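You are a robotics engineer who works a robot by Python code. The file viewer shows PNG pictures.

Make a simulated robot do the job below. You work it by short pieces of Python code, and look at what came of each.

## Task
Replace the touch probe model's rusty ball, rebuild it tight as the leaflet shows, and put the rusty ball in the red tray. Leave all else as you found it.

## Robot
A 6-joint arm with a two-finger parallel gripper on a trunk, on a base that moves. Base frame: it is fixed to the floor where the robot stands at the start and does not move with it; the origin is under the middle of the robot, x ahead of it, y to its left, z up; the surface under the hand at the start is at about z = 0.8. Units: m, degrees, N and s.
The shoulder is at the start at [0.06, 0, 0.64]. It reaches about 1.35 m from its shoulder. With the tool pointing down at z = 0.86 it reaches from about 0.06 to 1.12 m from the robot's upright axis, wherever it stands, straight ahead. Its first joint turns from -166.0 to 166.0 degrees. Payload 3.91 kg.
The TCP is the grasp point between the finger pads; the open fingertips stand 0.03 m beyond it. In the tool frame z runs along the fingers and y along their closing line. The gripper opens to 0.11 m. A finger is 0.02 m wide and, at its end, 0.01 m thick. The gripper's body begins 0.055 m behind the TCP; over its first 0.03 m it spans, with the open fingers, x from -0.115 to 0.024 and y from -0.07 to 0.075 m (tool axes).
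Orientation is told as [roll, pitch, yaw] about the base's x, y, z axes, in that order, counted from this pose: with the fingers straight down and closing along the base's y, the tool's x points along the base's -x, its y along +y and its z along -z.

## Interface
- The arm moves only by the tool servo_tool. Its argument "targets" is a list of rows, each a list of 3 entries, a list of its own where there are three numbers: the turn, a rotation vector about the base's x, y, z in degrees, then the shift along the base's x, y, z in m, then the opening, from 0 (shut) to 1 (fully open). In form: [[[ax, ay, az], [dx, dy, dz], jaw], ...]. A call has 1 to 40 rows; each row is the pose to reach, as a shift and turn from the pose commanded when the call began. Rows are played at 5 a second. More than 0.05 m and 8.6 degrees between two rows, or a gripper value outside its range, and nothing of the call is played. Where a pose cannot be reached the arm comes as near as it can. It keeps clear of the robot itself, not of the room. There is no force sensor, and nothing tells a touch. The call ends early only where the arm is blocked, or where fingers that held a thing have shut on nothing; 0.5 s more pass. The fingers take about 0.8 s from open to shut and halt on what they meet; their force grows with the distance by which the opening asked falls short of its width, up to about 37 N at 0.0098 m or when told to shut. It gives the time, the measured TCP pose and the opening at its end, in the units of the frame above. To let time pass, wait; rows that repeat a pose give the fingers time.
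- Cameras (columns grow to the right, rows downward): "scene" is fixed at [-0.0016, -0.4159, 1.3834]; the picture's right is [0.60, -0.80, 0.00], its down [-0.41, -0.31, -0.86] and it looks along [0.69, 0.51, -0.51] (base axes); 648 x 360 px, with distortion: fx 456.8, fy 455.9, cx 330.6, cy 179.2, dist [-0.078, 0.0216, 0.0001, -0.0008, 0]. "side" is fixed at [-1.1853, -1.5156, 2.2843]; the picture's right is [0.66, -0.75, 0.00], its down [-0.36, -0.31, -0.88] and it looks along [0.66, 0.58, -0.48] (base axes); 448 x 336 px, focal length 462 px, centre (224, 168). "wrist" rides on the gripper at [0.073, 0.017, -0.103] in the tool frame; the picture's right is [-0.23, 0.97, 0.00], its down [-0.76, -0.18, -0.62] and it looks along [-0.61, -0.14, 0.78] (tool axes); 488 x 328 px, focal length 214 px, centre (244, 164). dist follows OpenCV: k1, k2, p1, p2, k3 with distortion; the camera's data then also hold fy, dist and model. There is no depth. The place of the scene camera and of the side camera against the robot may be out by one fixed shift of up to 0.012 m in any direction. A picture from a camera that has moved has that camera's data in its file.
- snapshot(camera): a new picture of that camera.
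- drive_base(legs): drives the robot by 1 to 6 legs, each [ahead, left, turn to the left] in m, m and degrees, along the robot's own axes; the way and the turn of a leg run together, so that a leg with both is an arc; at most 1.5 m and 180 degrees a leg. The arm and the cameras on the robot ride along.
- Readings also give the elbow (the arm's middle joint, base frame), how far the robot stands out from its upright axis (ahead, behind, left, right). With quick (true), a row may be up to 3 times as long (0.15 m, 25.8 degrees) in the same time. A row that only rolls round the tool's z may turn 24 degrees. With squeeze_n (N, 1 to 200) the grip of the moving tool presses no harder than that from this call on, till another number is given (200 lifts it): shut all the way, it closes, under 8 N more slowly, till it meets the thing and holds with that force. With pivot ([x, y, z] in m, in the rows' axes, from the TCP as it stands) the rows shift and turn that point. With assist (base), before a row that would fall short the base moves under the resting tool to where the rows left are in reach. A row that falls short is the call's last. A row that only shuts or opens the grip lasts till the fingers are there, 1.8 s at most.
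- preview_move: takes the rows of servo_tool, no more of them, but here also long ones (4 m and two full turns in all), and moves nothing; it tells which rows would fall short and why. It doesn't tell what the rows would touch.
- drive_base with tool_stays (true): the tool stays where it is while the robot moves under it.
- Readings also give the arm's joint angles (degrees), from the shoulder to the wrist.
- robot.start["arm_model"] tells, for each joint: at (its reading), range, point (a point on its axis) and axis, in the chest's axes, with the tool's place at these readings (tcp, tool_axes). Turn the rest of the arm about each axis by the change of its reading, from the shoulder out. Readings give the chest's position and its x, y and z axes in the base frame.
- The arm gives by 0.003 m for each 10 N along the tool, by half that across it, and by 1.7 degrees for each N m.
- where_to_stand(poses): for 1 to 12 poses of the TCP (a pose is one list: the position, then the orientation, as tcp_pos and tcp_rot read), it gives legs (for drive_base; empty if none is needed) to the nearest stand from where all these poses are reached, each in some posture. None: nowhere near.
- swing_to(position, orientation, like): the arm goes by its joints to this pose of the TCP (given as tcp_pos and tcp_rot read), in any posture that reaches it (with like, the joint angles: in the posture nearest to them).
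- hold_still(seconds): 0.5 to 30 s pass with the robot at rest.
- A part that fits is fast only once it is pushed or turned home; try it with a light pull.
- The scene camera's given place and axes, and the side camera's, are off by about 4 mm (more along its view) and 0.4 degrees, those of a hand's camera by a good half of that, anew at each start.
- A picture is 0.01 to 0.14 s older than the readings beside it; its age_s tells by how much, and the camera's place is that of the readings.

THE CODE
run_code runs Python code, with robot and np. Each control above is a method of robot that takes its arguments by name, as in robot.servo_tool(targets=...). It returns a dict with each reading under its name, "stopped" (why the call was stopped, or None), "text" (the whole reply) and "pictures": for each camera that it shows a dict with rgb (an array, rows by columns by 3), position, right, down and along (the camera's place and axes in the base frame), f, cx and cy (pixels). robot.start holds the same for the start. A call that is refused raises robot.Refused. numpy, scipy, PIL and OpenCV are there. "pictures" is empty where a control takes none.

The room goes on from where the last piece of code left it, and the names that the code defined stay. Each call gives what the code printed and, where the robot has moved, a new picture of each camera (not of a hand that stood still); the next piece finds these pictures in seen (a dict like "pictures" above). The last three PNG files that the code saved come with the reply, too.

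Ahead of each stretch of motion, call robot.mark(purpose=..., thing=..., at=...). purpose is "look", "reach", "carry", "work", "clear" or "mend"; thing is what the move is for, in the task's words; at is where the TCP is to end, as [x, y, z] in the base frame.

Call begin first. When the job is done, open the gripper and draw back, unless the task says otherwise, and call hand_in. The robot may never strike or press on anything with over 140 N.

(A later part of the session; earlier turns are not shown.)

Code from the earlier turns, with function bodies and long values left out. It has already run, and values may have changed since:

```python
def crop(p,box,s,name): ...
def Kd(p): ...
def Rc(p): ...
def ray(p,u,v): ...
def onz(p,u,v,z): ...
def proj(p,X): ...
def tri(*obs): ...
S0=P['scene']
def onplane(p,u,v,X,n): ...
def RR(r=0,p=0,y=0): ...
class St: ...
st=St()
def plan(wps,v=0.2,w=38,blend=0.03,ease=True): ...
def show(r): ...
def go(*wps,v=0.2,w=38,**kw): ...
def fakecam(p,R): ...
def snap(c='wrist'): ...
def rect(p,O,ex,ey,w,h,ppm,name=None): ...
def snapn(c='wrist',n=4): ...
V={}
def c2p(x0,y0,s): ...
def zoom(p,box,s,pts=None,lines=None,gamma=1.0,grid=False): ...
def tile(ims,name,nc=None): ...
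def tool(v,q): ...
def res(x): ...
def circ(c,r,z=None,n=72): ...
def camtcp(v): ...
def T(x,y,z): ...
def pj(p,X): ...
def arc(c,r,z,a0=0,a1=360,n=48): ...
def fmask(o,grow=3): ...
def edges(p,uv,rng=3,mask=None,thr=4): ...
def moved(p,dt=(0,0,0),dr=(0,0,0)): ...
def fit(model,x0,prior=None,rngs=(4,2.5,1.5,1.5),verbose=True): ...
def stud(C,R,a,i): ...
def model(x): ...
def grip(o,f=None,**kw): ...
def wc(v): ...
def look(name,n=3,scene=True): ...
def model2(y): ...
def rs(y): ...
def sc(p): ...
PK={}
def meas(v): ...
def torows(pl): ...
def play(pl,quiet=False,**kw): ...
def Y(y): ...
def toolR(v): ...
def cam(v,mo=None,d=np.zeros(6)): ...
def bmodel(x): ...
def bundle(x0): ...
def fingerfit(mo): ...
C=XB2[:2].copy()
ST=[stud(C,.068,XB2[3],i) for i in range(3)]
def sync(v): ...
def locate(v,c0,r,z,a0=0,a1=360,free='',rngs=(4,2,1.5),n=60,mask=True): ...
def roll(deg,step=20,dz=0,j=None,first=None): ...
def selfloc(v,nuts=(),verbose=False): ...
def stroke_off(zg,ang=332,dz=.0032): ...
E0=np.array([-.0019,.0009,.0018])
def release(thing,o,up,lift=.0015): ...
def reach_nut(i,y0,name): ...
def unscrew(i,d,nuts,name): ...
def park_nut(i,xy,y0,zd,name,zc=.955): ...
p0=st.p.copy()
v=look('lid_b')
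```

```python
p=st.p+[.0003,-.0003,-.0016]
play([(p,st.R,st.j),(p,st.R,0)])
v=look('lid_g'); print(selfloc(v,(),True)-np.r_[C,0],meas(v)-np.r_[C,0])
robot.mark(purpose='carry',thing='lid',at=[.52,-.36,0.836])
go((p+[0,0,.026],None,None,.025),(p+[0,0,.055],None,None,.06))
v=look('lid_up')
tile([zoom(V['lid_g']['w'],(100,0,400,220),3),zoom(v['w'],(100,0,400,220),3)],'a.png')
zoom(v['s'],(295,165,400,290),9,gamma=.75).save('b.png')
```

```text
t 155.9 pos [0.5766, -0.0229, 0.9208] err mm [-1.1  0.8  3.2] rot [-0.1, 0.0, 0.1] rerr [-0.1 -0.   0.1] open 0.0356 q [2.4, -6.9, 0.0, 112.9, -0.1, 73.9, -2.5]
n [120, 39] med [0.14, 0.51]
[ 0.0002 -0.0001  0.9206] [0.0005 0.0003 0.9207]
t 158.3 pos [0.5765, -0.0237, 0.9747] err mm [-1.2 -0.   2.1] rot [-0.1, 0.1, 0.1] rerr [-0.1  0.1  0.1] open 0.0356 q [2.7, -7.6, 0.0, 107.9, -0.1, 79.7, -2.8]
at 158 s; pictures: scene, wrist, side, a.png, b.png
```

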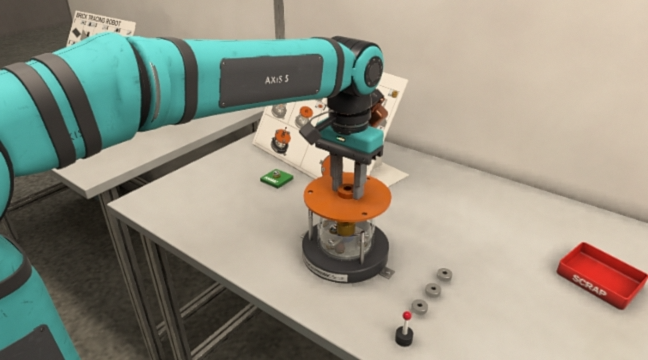

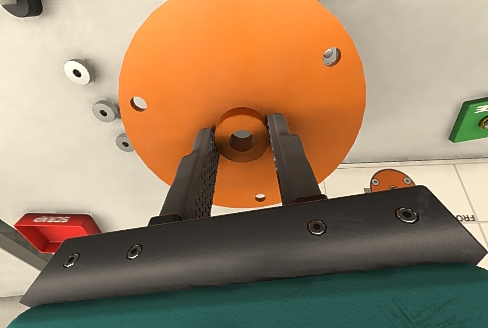

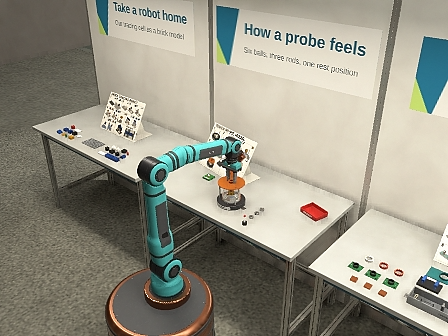

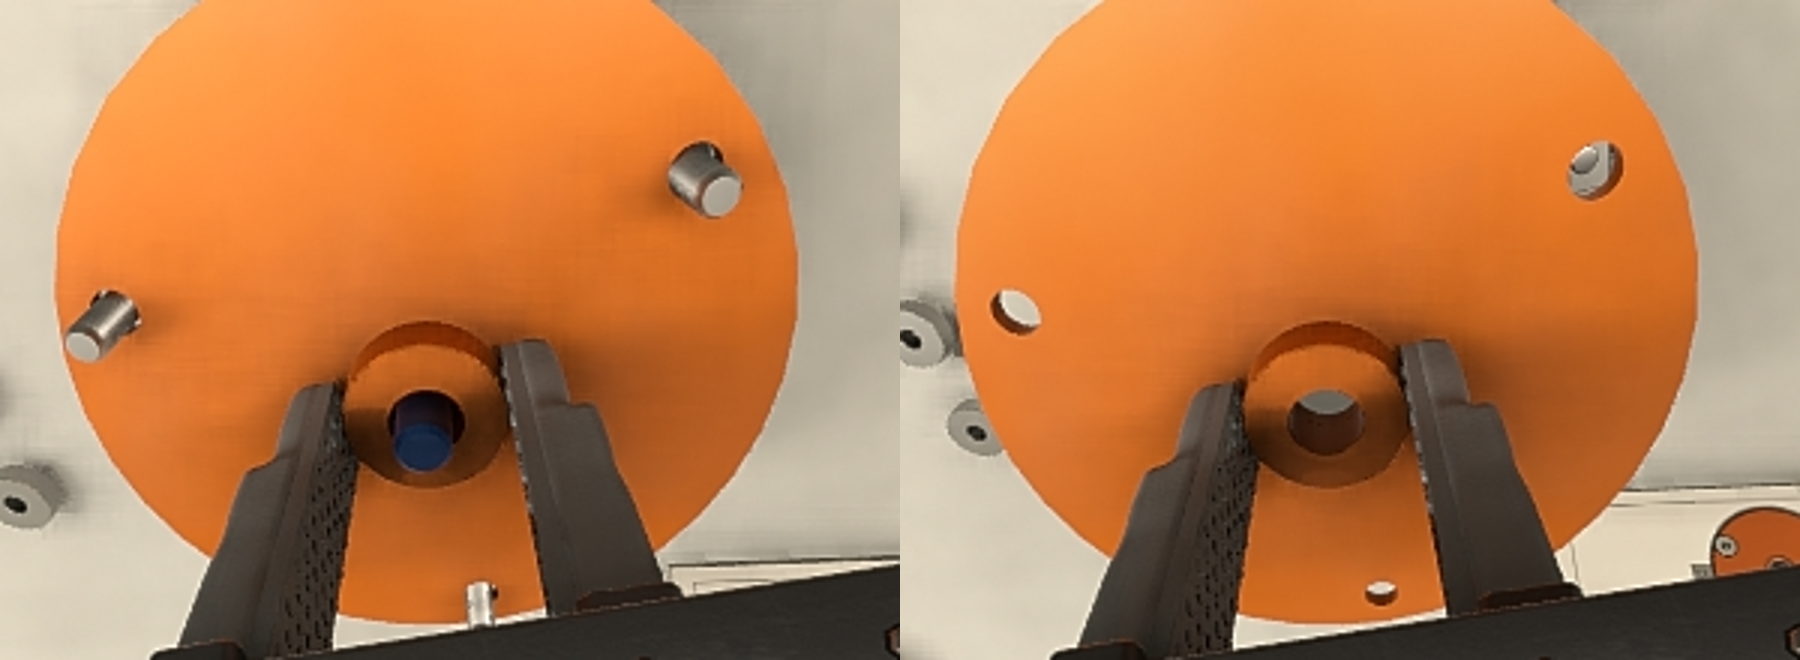

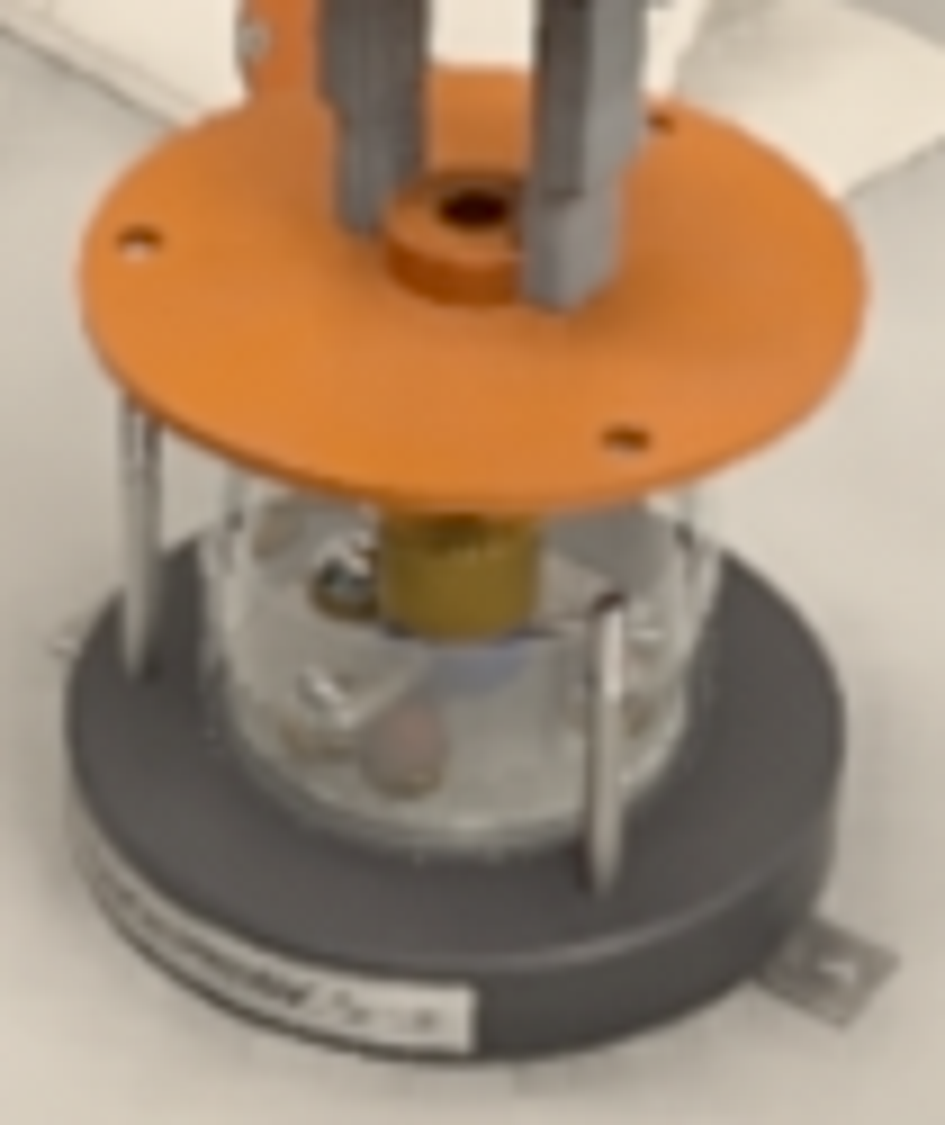

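```python
st.e=E0.copy()
robot.mark(purpose='carry',thing='lid',at=[.54,-.35,0.836])
go((T(.542,-.33,.965),None,None),(T(.54,-.35,.92),None,None),(T(.54,-.35,.865),None,None,.14),(T(.54,-.35,.848),None,None,.06),(T(.54,-.35,.835),None,None,.02))
v=look('lid_down'); PK['lid']=meas(v); print(PK['lid'])
zoom(v['s'],(295,185,400,290),10,gamma=.75).save('b.png')
```

```text
t 162.1 pos [0.5404, -0.3504, 0.8368] err mm [-1.5  0.5  3.6] rot [-0.1, 0.1, 0.1] rerr [-0.1  0.1  0.1] open 0.0358 q [36.2, 2.9, 0.0, 111.7, -0.1, 65.3, -36.3]
[ 0.5406 -0.3502  0.8368]
at 162 s; pictures: scene, wrist, side, b.png
```

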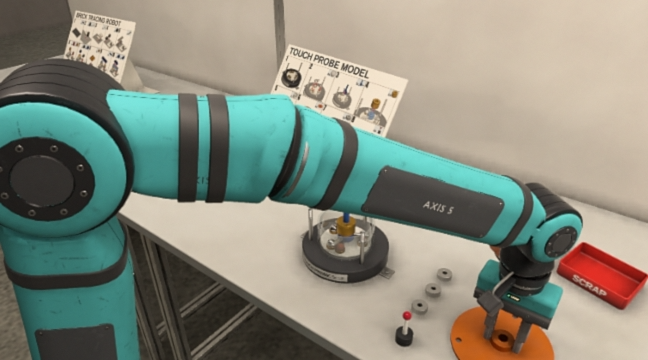

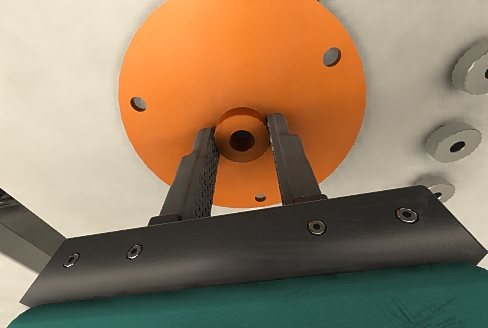

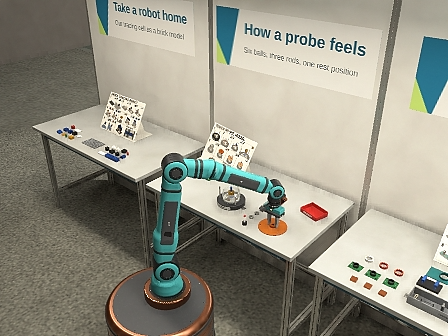

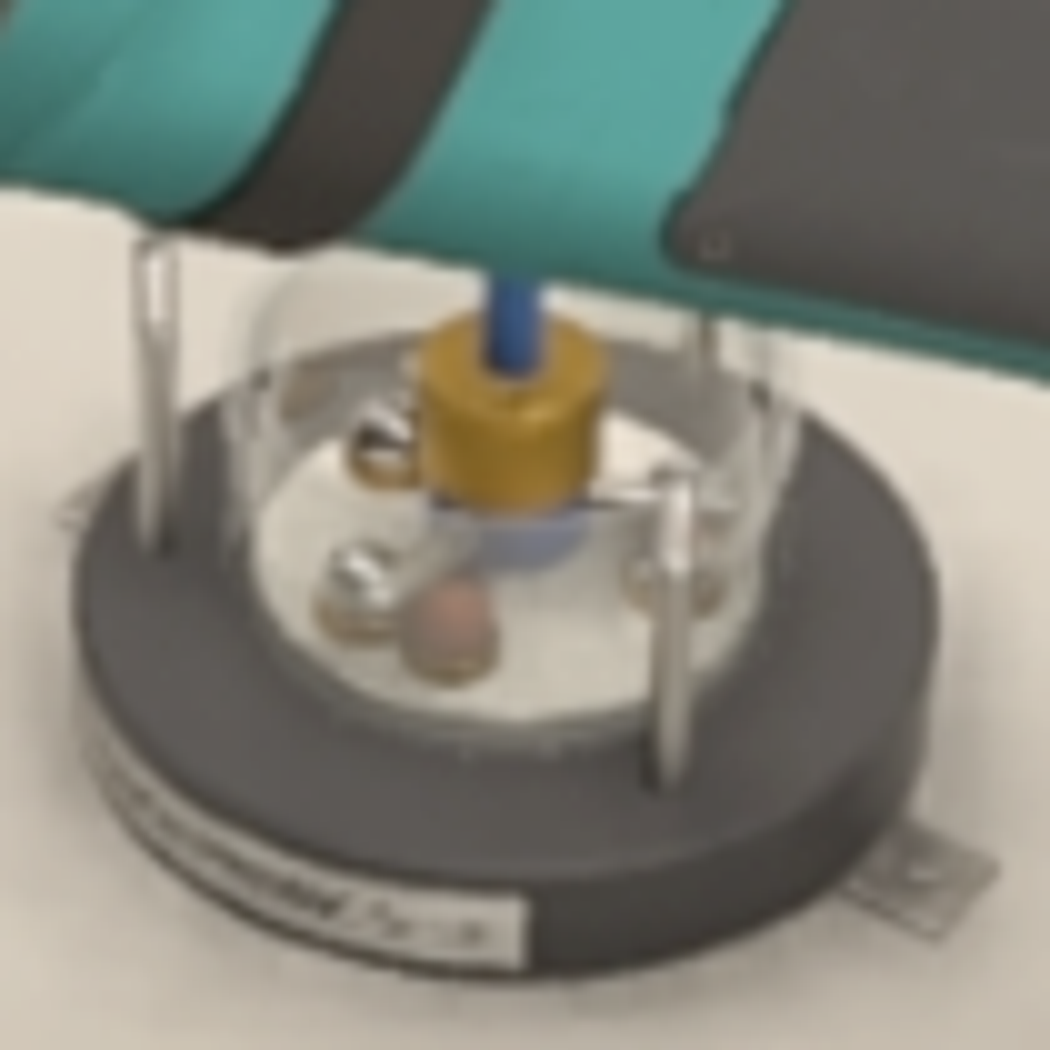

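```python
release('lid',.048,.03)
robot.mark(purpose='reach',thing='clear tube',at=[C[0],C[1]-.052,0.896])
p0=st.p.copy()
go((p0+[0,0,.03],None,None,.1),(T(.545,-.29,.95),None,None),(T(C[0],C[1]-.056,.965),None,.022),(T(C[0],C[1]-.052,.95),None,None,.06))
v=look('tube_a')
zoom(v['w'],(170,0,420,180),6).save('a.png'); zoom(v['s'],(295,185,400,290),10,gamma=.75).save('b.png')
```

```text
t 166.5 pos [0.5753, -0.0735, 0.9502] err mm [-2.1  1.9  2. ] rot [0.0, 0.1, -0.2] rerr [ 0.   0.1 -0.2] open 0.0219 q [8.1, -6.9, 0.0, 109.9, 0.1, 77.0, -7.9]
at 166 s; pictures: scene, wrist, side, a.png, b.png
```

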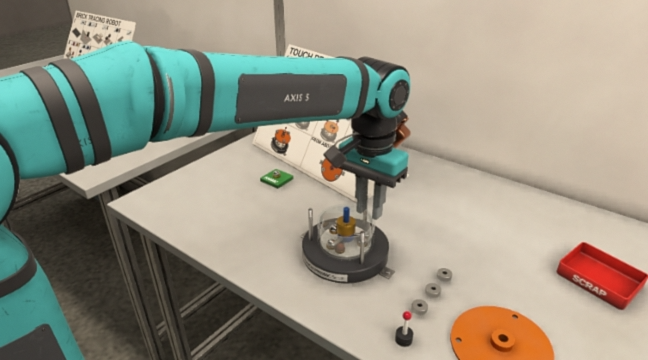

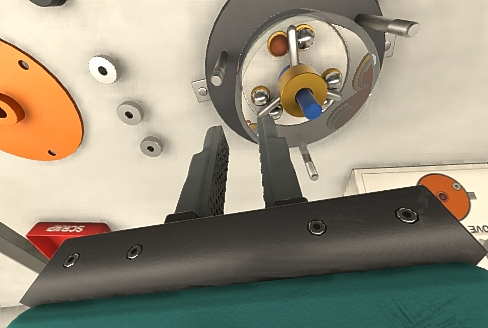

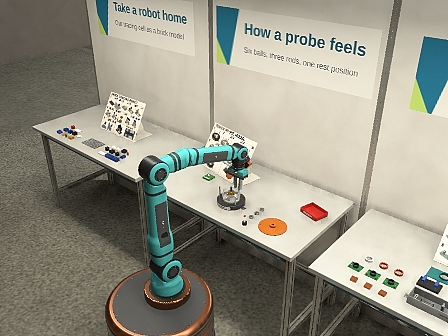

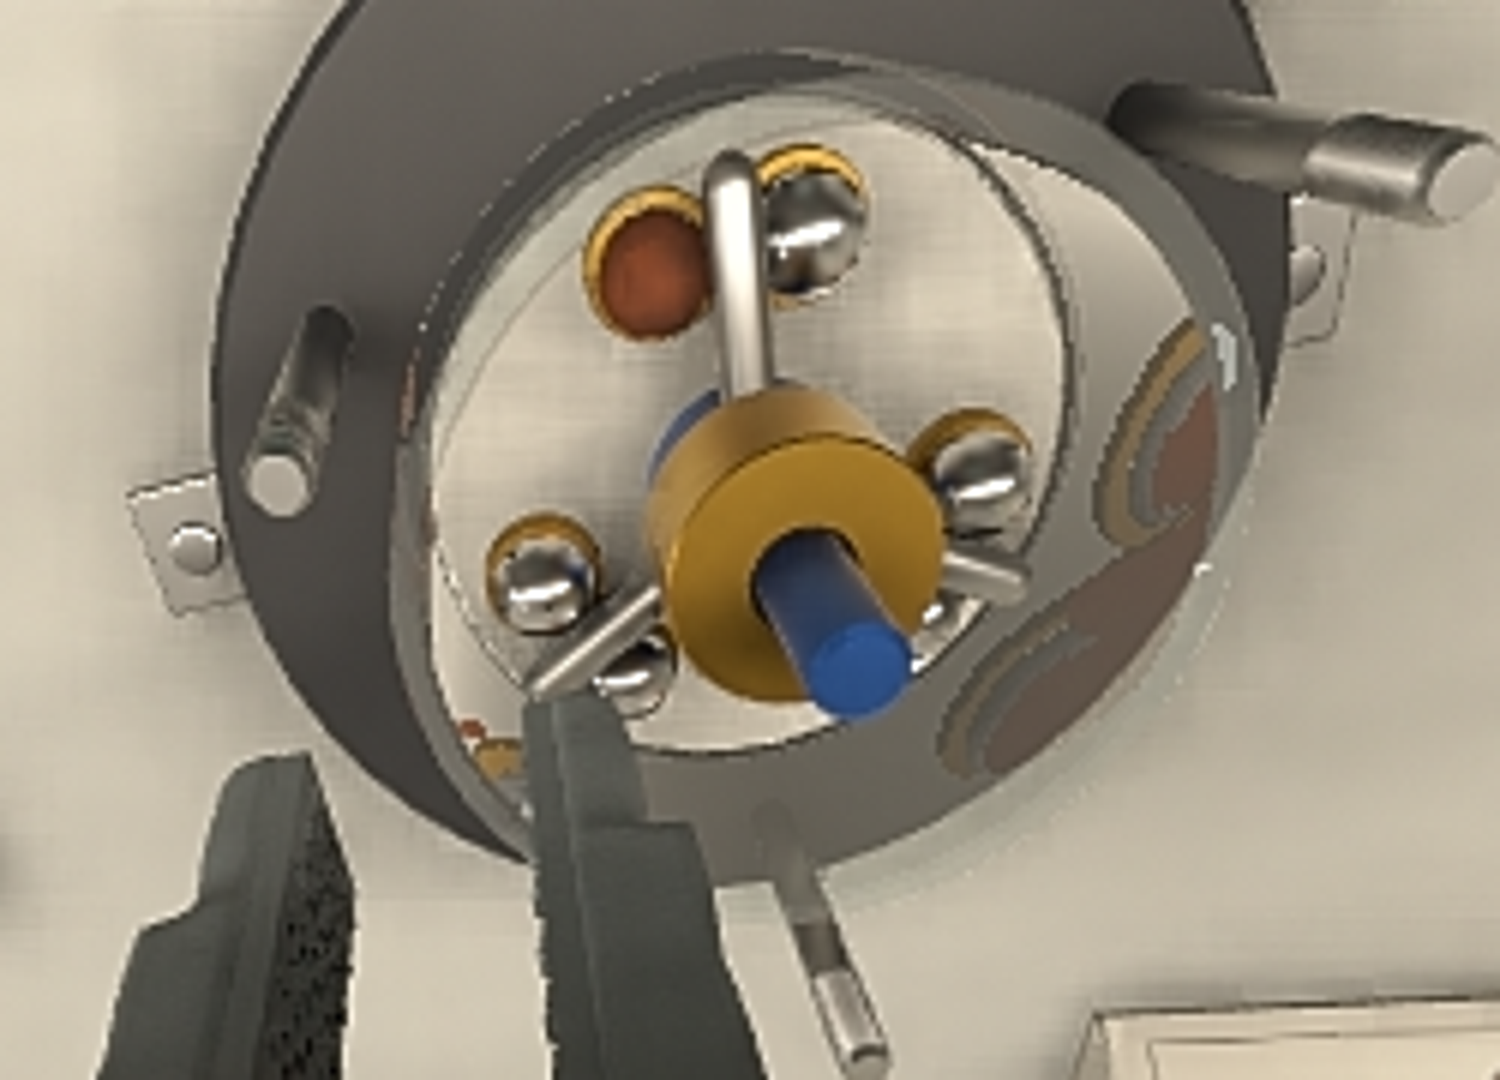

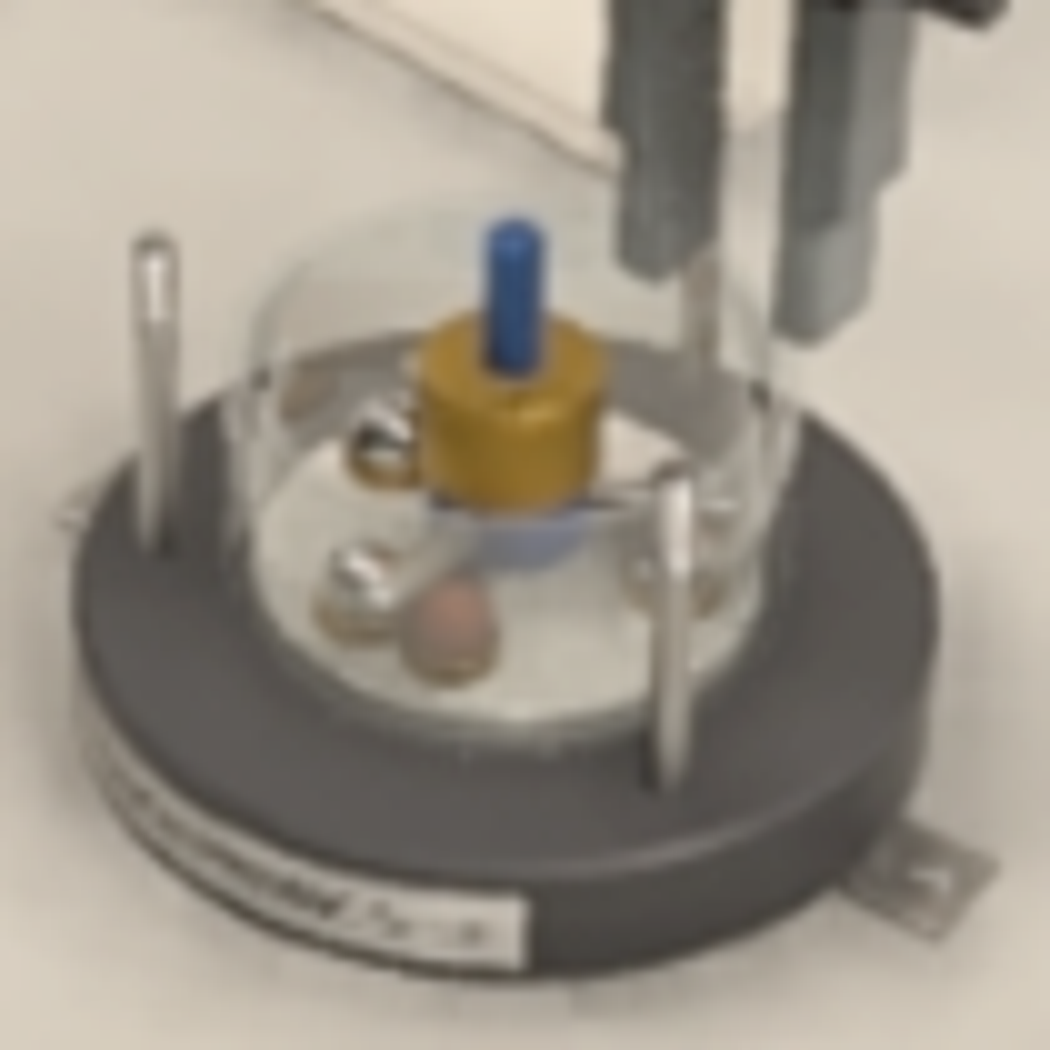

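```python
v=V['tube_a']; c=cam(v); fw=c2p(170,0,6); fs=c2p(295,185,10)
def onaxis(p,u,vv,xy):
    o,r=ray(p,u,vv); t=((np.array(xy)-o[:2])@r[:2])/(r[:2]@r[:2]); return o+r*t
for q in[(390,580),(430,580),(1255,400),(1218,400),(850,68),(840,100),(1065,790),(1040,770)]:
    X=onz(c,*fw(*q),.8912); print(q,np.linalg.norm(X[:2]-C).round(4),np.degrees(np.arctan2(X[1]-C[1],X[0]-C[0])).round())
print('stud tops',onaxis(c,*fw(1462,180),ST[1]),onz(c,*fw(277,485),.9095),onaxis(c,*fw(866,1060),ST[0]))
print('stud base',onaxis(c,*fw(1143,112),ST[1]),onaxis(sc(S0),*fs(667,782),ST[2]))
print('stem',onaxis(c,*fw(857,672),C),locate(v,C,.006,.9185,free='r'))
print('weight',locate(v,C,.0175,.885,free='r'),locate(v,C,.0175,.887,free='r'))
print('rusty',tri((c,*fw(654,274)),(sc(S0),*fs(452,622))))
print('ball',tri((c,*fw(810,230)),(sc(S0),*fs(368,580))),tri((c,*fw(982,482)),(sc(S0),*fs(390,432))))
print(locate(v,C,.054,.8912,free='r',rngs=(2,1.5),n=120),locate(v,C,.049,.8912,free='r',rngs=(2,1.5),n=120))
cs=[(C,.054,.8912),(C,.049,.8912),(C,.054,.837),(C,.085,.837),(C,.0175,.886),(C,.0175,.864)]
zoom(v['w'],(170,0,420,180),6,lines=[pj(c,arc(*k,n=100)) for k in cs]).save('a.png'); zoom(v['s'],(295,185,400,290),10,gamma=.75,lines=[pj(sc(S0),arc(*k,n=100)) for k in cs]).save('b.png')
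```

```text
(390, 580) 0.0548 -104.0
(430, 580) 0.0497 -104.0
(1255, 400) 0.0529 102.0
(1218, 400) 0.049 104.0
(850, 68) 0.0548 173.0
(840, 100) 0.0522 174.0
(1065, 790) 0.0509 41.0
(1040, 770) 0.0453 41.0
stud tops [0.5413 0.036  0.9094] [ 0.5424 -0.0826  0.9095] [ 0.6436 -0.0225  0.9084]
stud base [0.5411 0.0361 0.8381] [ 0.542  -0.0817  0.8379]
n [58] med [0.21]
stem [ 0.5758 -0.0233  0.9158] [ 0.5743 -0.0236  0.0057  0.9185]
n [50] med [0.24]
n [51] med [0.23]
weight [ 0.5767 -0.0227  0.0183  0.885 ] [ 0.5758 -0.0231  0.0181  0.887 ]
rusty (array([ 0.5424, -0.0335,  0.8515]), [array([ 0.5, -0.6]), array([ 0.3, -0. ])])
ball (array([ 0.5425, -0.0127,  0.8514]), [array([-0.3,  0.3]), array([-0.2, -0. ])]) (array([0.5823, 0.0112, 0.8515]), [array([ 0.1, -0.1]), array([ 0., -0.])])
n [91] med [0.27]
n [91] med [0.29]
[ 0.5751 -0.0234  0.054   0.8912] [ 0.5751 -0.0233  0.0494  0.8912]
at 166 s; pictures: a.png, b.png
```

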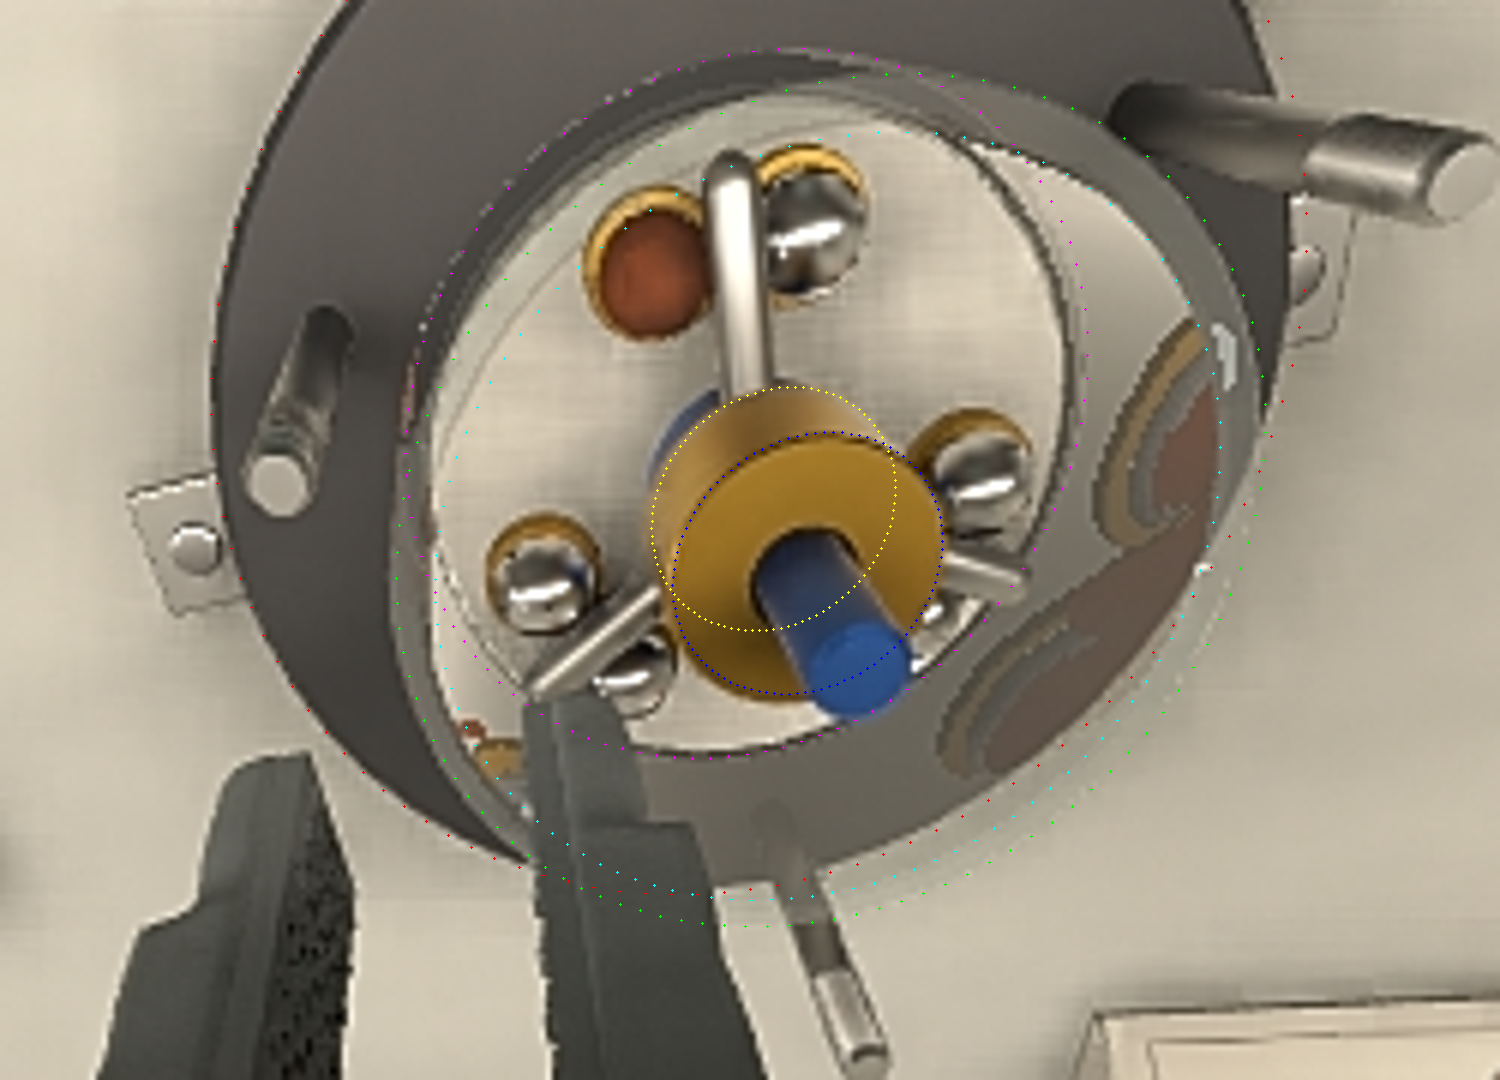

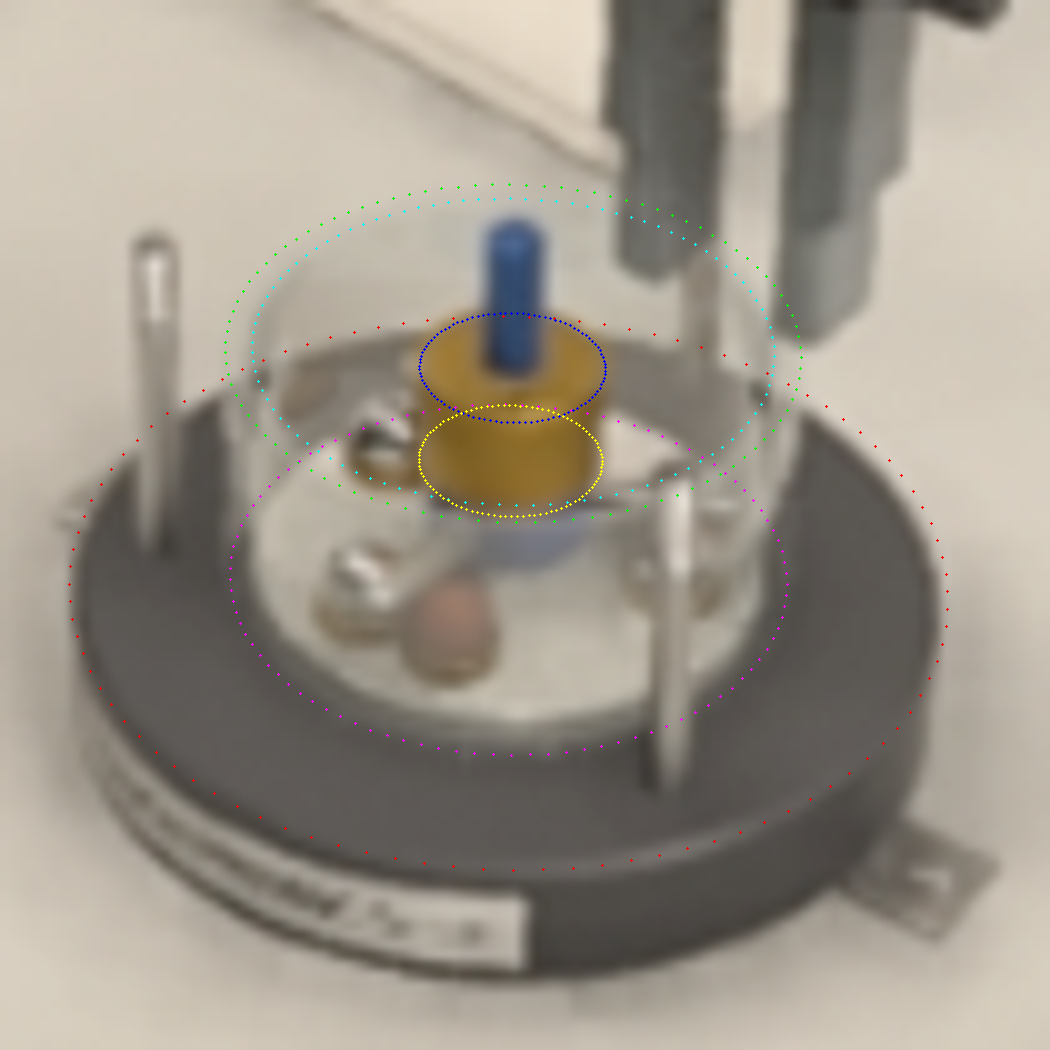

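```python
sync(v); print(st.e)
robot.mark(purpose='reach',thing='clear tube',at=[.5751,-.0745,0.895])
go((T(.5751,-.0745,.915),None,None,.07),(T(.5751,-.0745,.895),None,.016,.04))
v=look('tube_b')
x=locate(v,C,.054,.8912,rngs=(2,1.5),n=120); print(x[:2]-meas(v)[:2]); x=locate(v,C,.0495,.8912,rngs=(2,1.5),n=120); print(x[:2]-meas(v)[:2]); print(locate(v,C,.018,.887)[:2]-meas(v)[:2],meas(v))
zoom(v['w'],(170,0,470,220),5,lines=[pj(cam(v),arc(x,r_,.8912,n=100)) for r_ in(.054,.0495)]).save('a.png')
```

```text
[-0.0019  0.0024  0.0016]
t 168.2 pos [0.5761, -0.0744, 0.8946] err mm [-0.9  2.5  1.2] rot [-0.2, 0.1, -0.1] rerr [-0.2  0.1 -0.1] open 0.0156 q [8.2, -5.8, 0.0, 114.6, -0.2, 71.1, -7.9]
n [81] med [0.64]
[-0.0012  0.0517]
n [33] med [0.62]
[-0.0005  0.0526]
n [45] med [0.35]
[-0.0006  0.0523] [ 0.5761 -0.0751  0.8947]
at 168 s; pictures: scene, wrist, side, a.png
```

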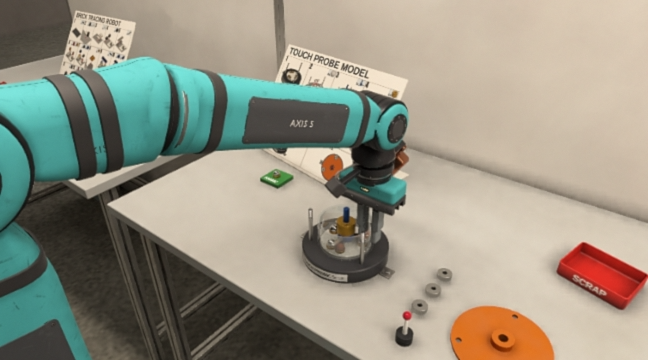

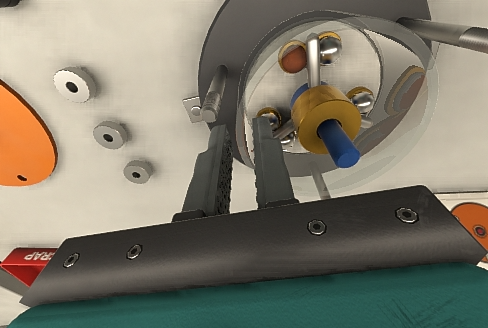

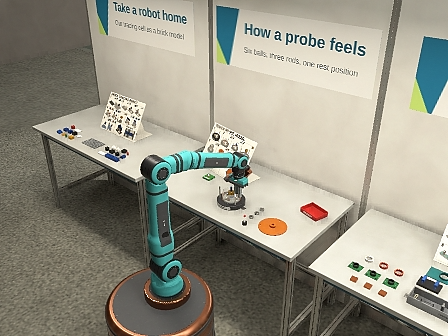

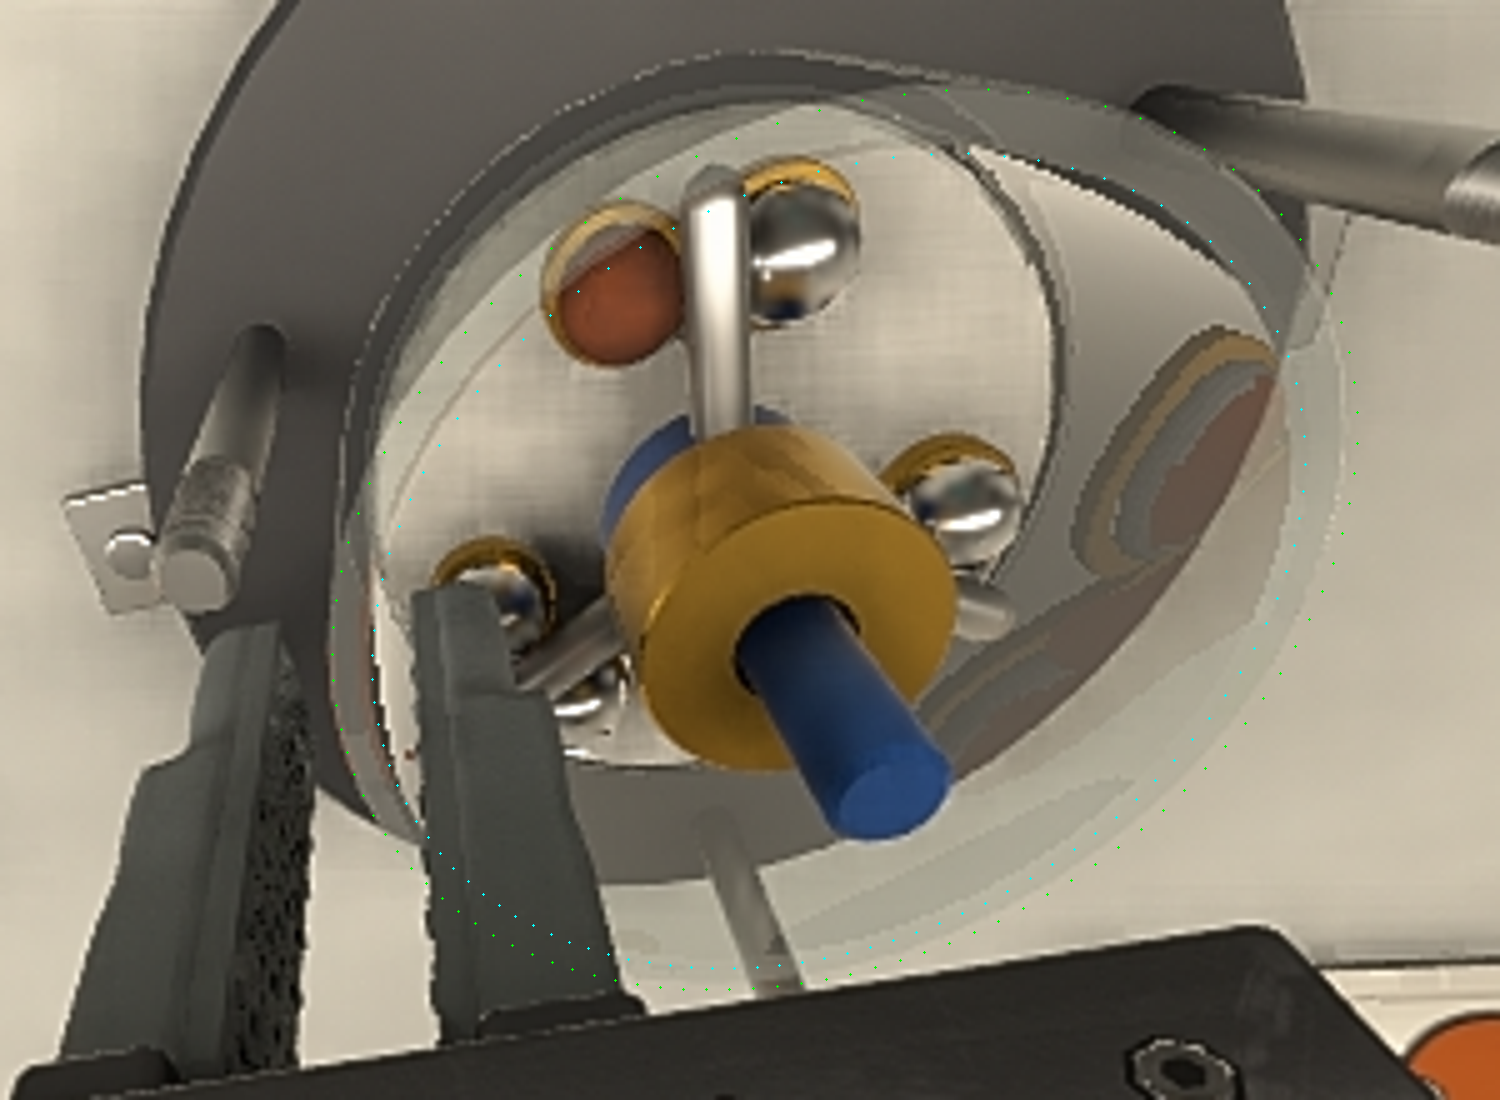

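```python
p=st.p+[-.0006,.0006,0]
play([(p,st.R,st.j),(p,st.R,0)],squeeze_n=25)
v=look('tube_g'); print(meas(v),locate(v,C,.018,.887)[:2]-meas(v)[:2])
robot.mark(purpose='carry',thing='clear tube',at=[.48,.17,0.865])
go((p+[0,0,.012],None,None,.025),(p+[0,0,.035],None,None,.05),(p+[0,0,.098],None,None,.1))
v=look('tube_up')
tile([zoom(V['tube_g']['w'],(170,0,470,220),3),zoom(v['w'],(170,0,470,220),3)],'a.png')
zoom(v['s'],(295,150,400,290),8,gamma=.85).save('b.png')
```

```text
t 170.3 pos [0.5764, -0.075, 0.8948] err mm [0.  1.3 1.4] rot [-0.1, 0.1, -0.2] rerr [-0.1  0.1 -0.2] open 0.0047 q [8.3, -5.9, 0.0, 114.7, -0.1, 71.2, -8.0]
n [47] med [0.47]
[ 0.5757 -0.0756  0.8941] [0.0001 0.0529]
t 172.9 pos [0.5741, -0.0761, 0.9922] err mm [-2.3  0.2  0.8] rot [-0.2, 0.2, -0.2] rerr [-0.2  0.2 -0.2] open 0.0047 q [8.3, -7.4, 0.0, 105.8, -0.2, 81.6, -8.0]
at 173 s; pictures: scene, wrist, side, a.png, b.png
```

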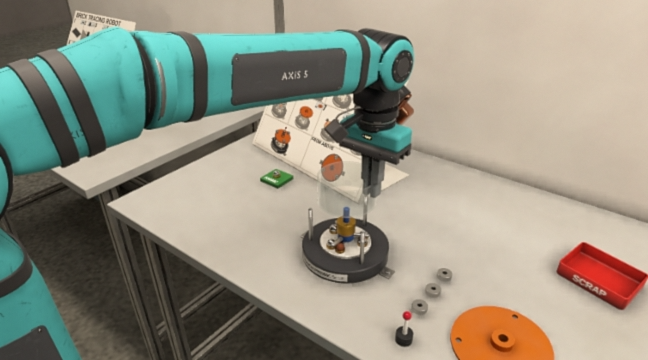

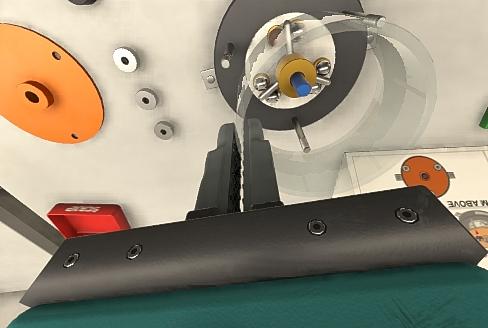

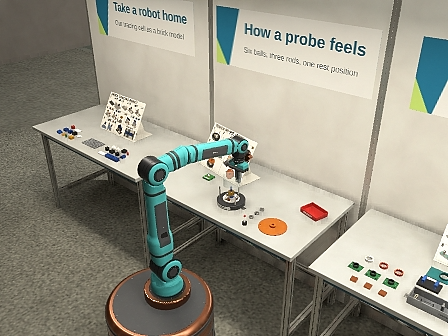

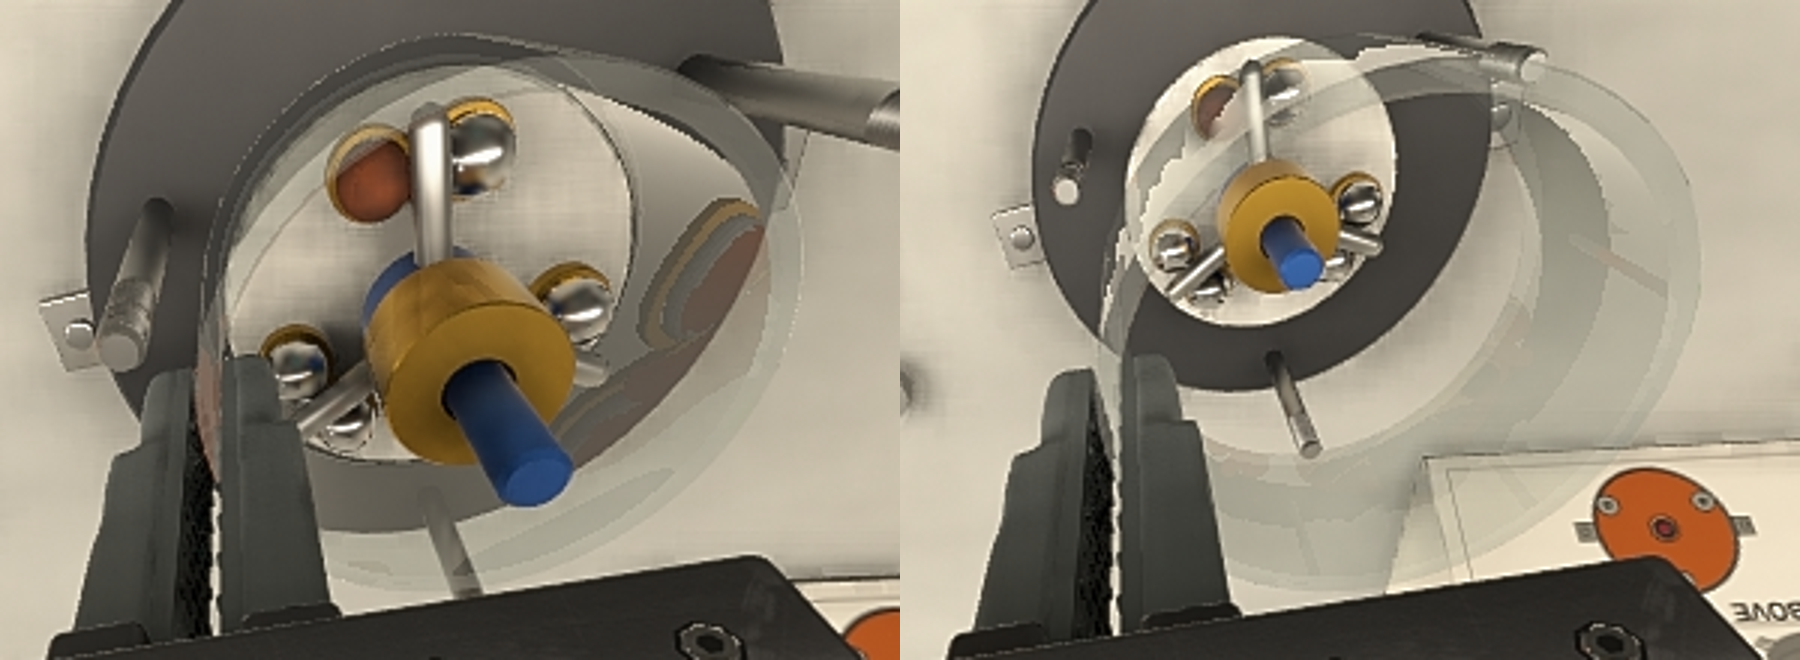

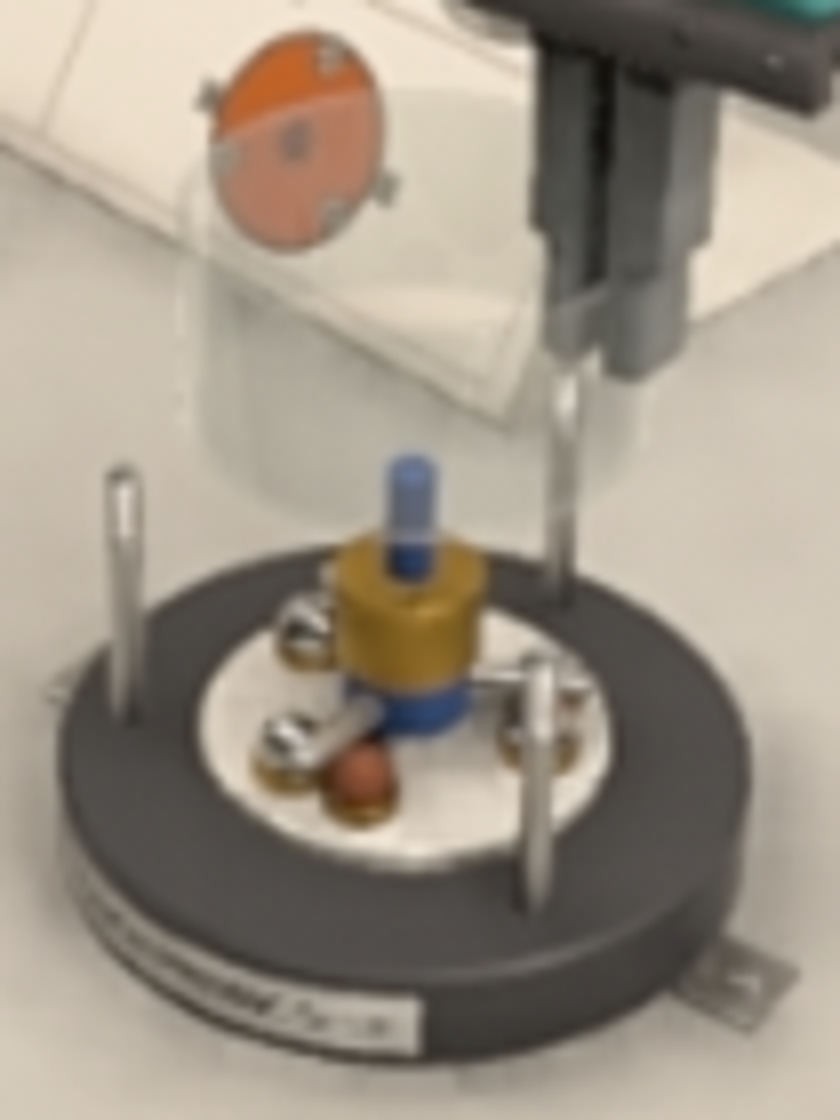

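```python
st.e=E0.copy()
robot.mark(purpose='carry',thing='clear tube',at=[.48,.18,0.864])
go((T(.495,.14,.992),None,None),(T(.48,.18,.95),None,None),(T(.48,.18,.89),None,None,.14),(T(.48,.18,.874),None,None,.06),(T(.48,.18,.8628),None,None,.02))
v=look('tube_down'); PK['tube']=meas(v); print(PK['tube'])
zoom(v['s'],(295,185,400,290),10,gamma=.85).save('b.png')
```

```text
t 176.4 pos [0.4819, 0.1801, 0.8645] err mm [0.  1.  3.5] rot [0.0, 0.1, -0.3] rerr [ 0.   0.1 -0.3] open 0.0047 q [-23.2, -11.2, 0.0, 122.9, 0.0, 68.3, 23.4]
[0.4816 0.1802 0.8647]
at 176 s; pictures: scene, wrist, side, b.png
```

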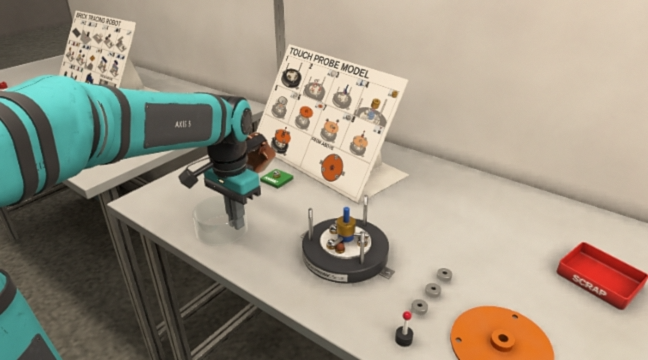

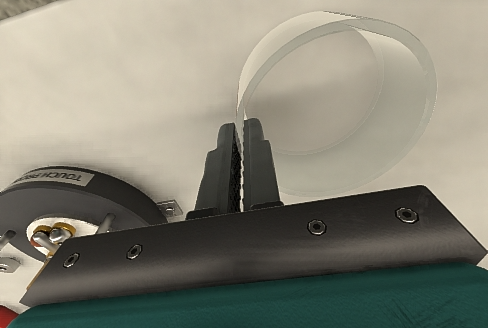

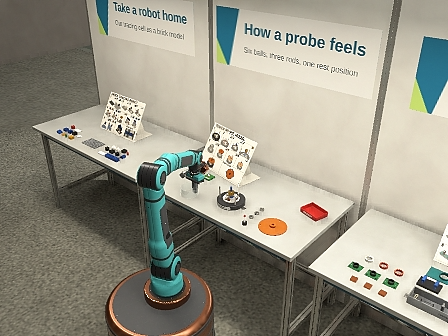

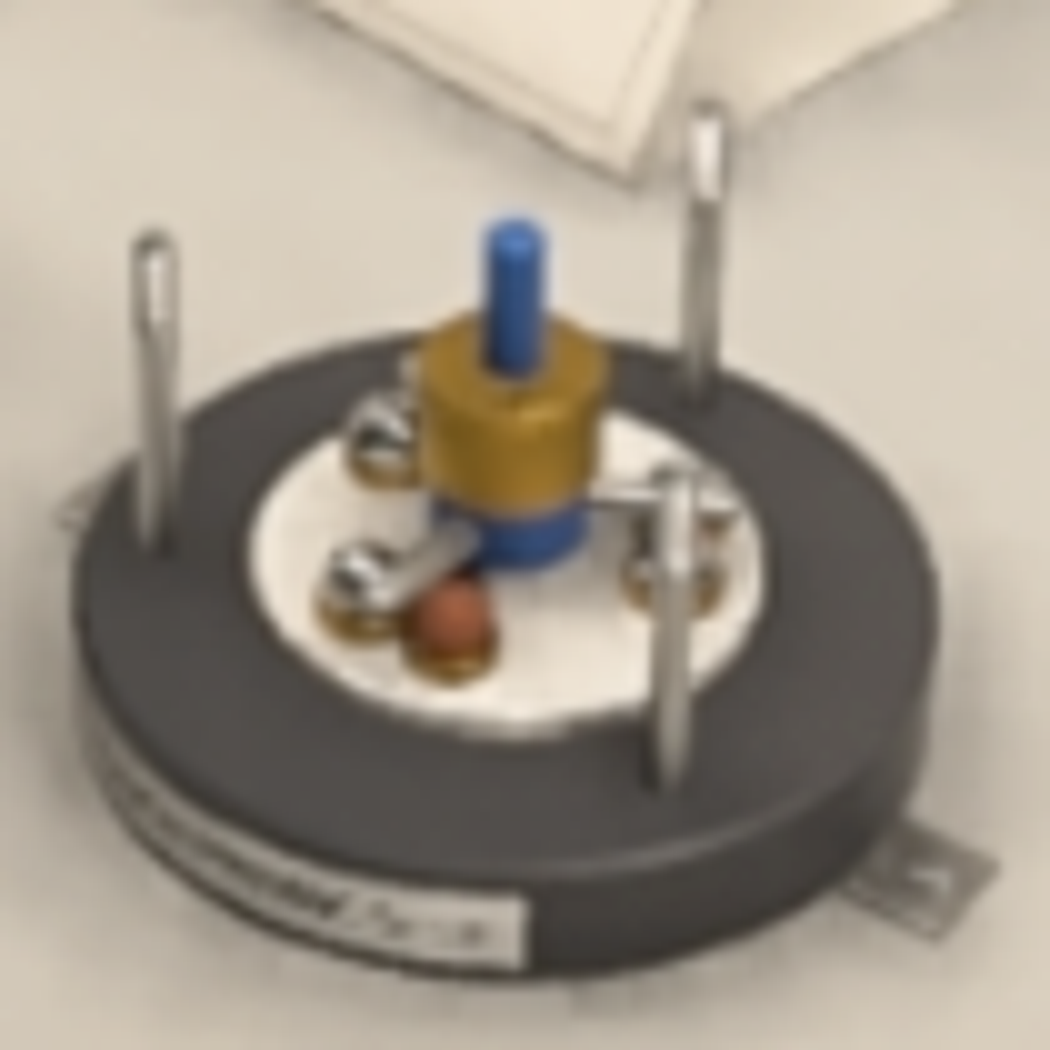

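```python
release('clear tube',.02,.04)
robot.mark(purpose='reach',thing='brass weight',at=[*C,0.891])
p0=st.p.copy()
go((p0+[0,0,.035],None,None,.08),(p0+[0.005,-.01,.07],None,None,.15),(T(.51,.12,.958),None,.035),(T(*C,.958),None,.05,.18),(T(*C,.92),None,None,.09),(T(*C,.891),None,None,.05))
v=look('w_b'); print(meas(v),locate(v,C,.018,.887)[:2]-meas(v)[:2],locate(v,C,.0059,.9155)[:2]-meas(v)[:2])
zoom(v['w'],(100,0,400,220),5).save('a.png')
```

```text
t 180.7 pos [0.5755, -0.0215, 0.8912] err mm [-1.9  1.9  2. ] rot [-0.1, 0.4, -0.3] rerr [-0.1  0.4 -0.3] open 0.0512 q [2.4, -6.3, 0.0, 115.5, -0.1, 70.9, -2.1]
n [46] med [0.28]
n [55] med [0.14]
[ 0.5747 -0.0218  0.8911] [ 0.0019 -0.0012] [ 0.0023 -0.001 ]
at 181 s; pictures: scene, wrist, side, a.png
```

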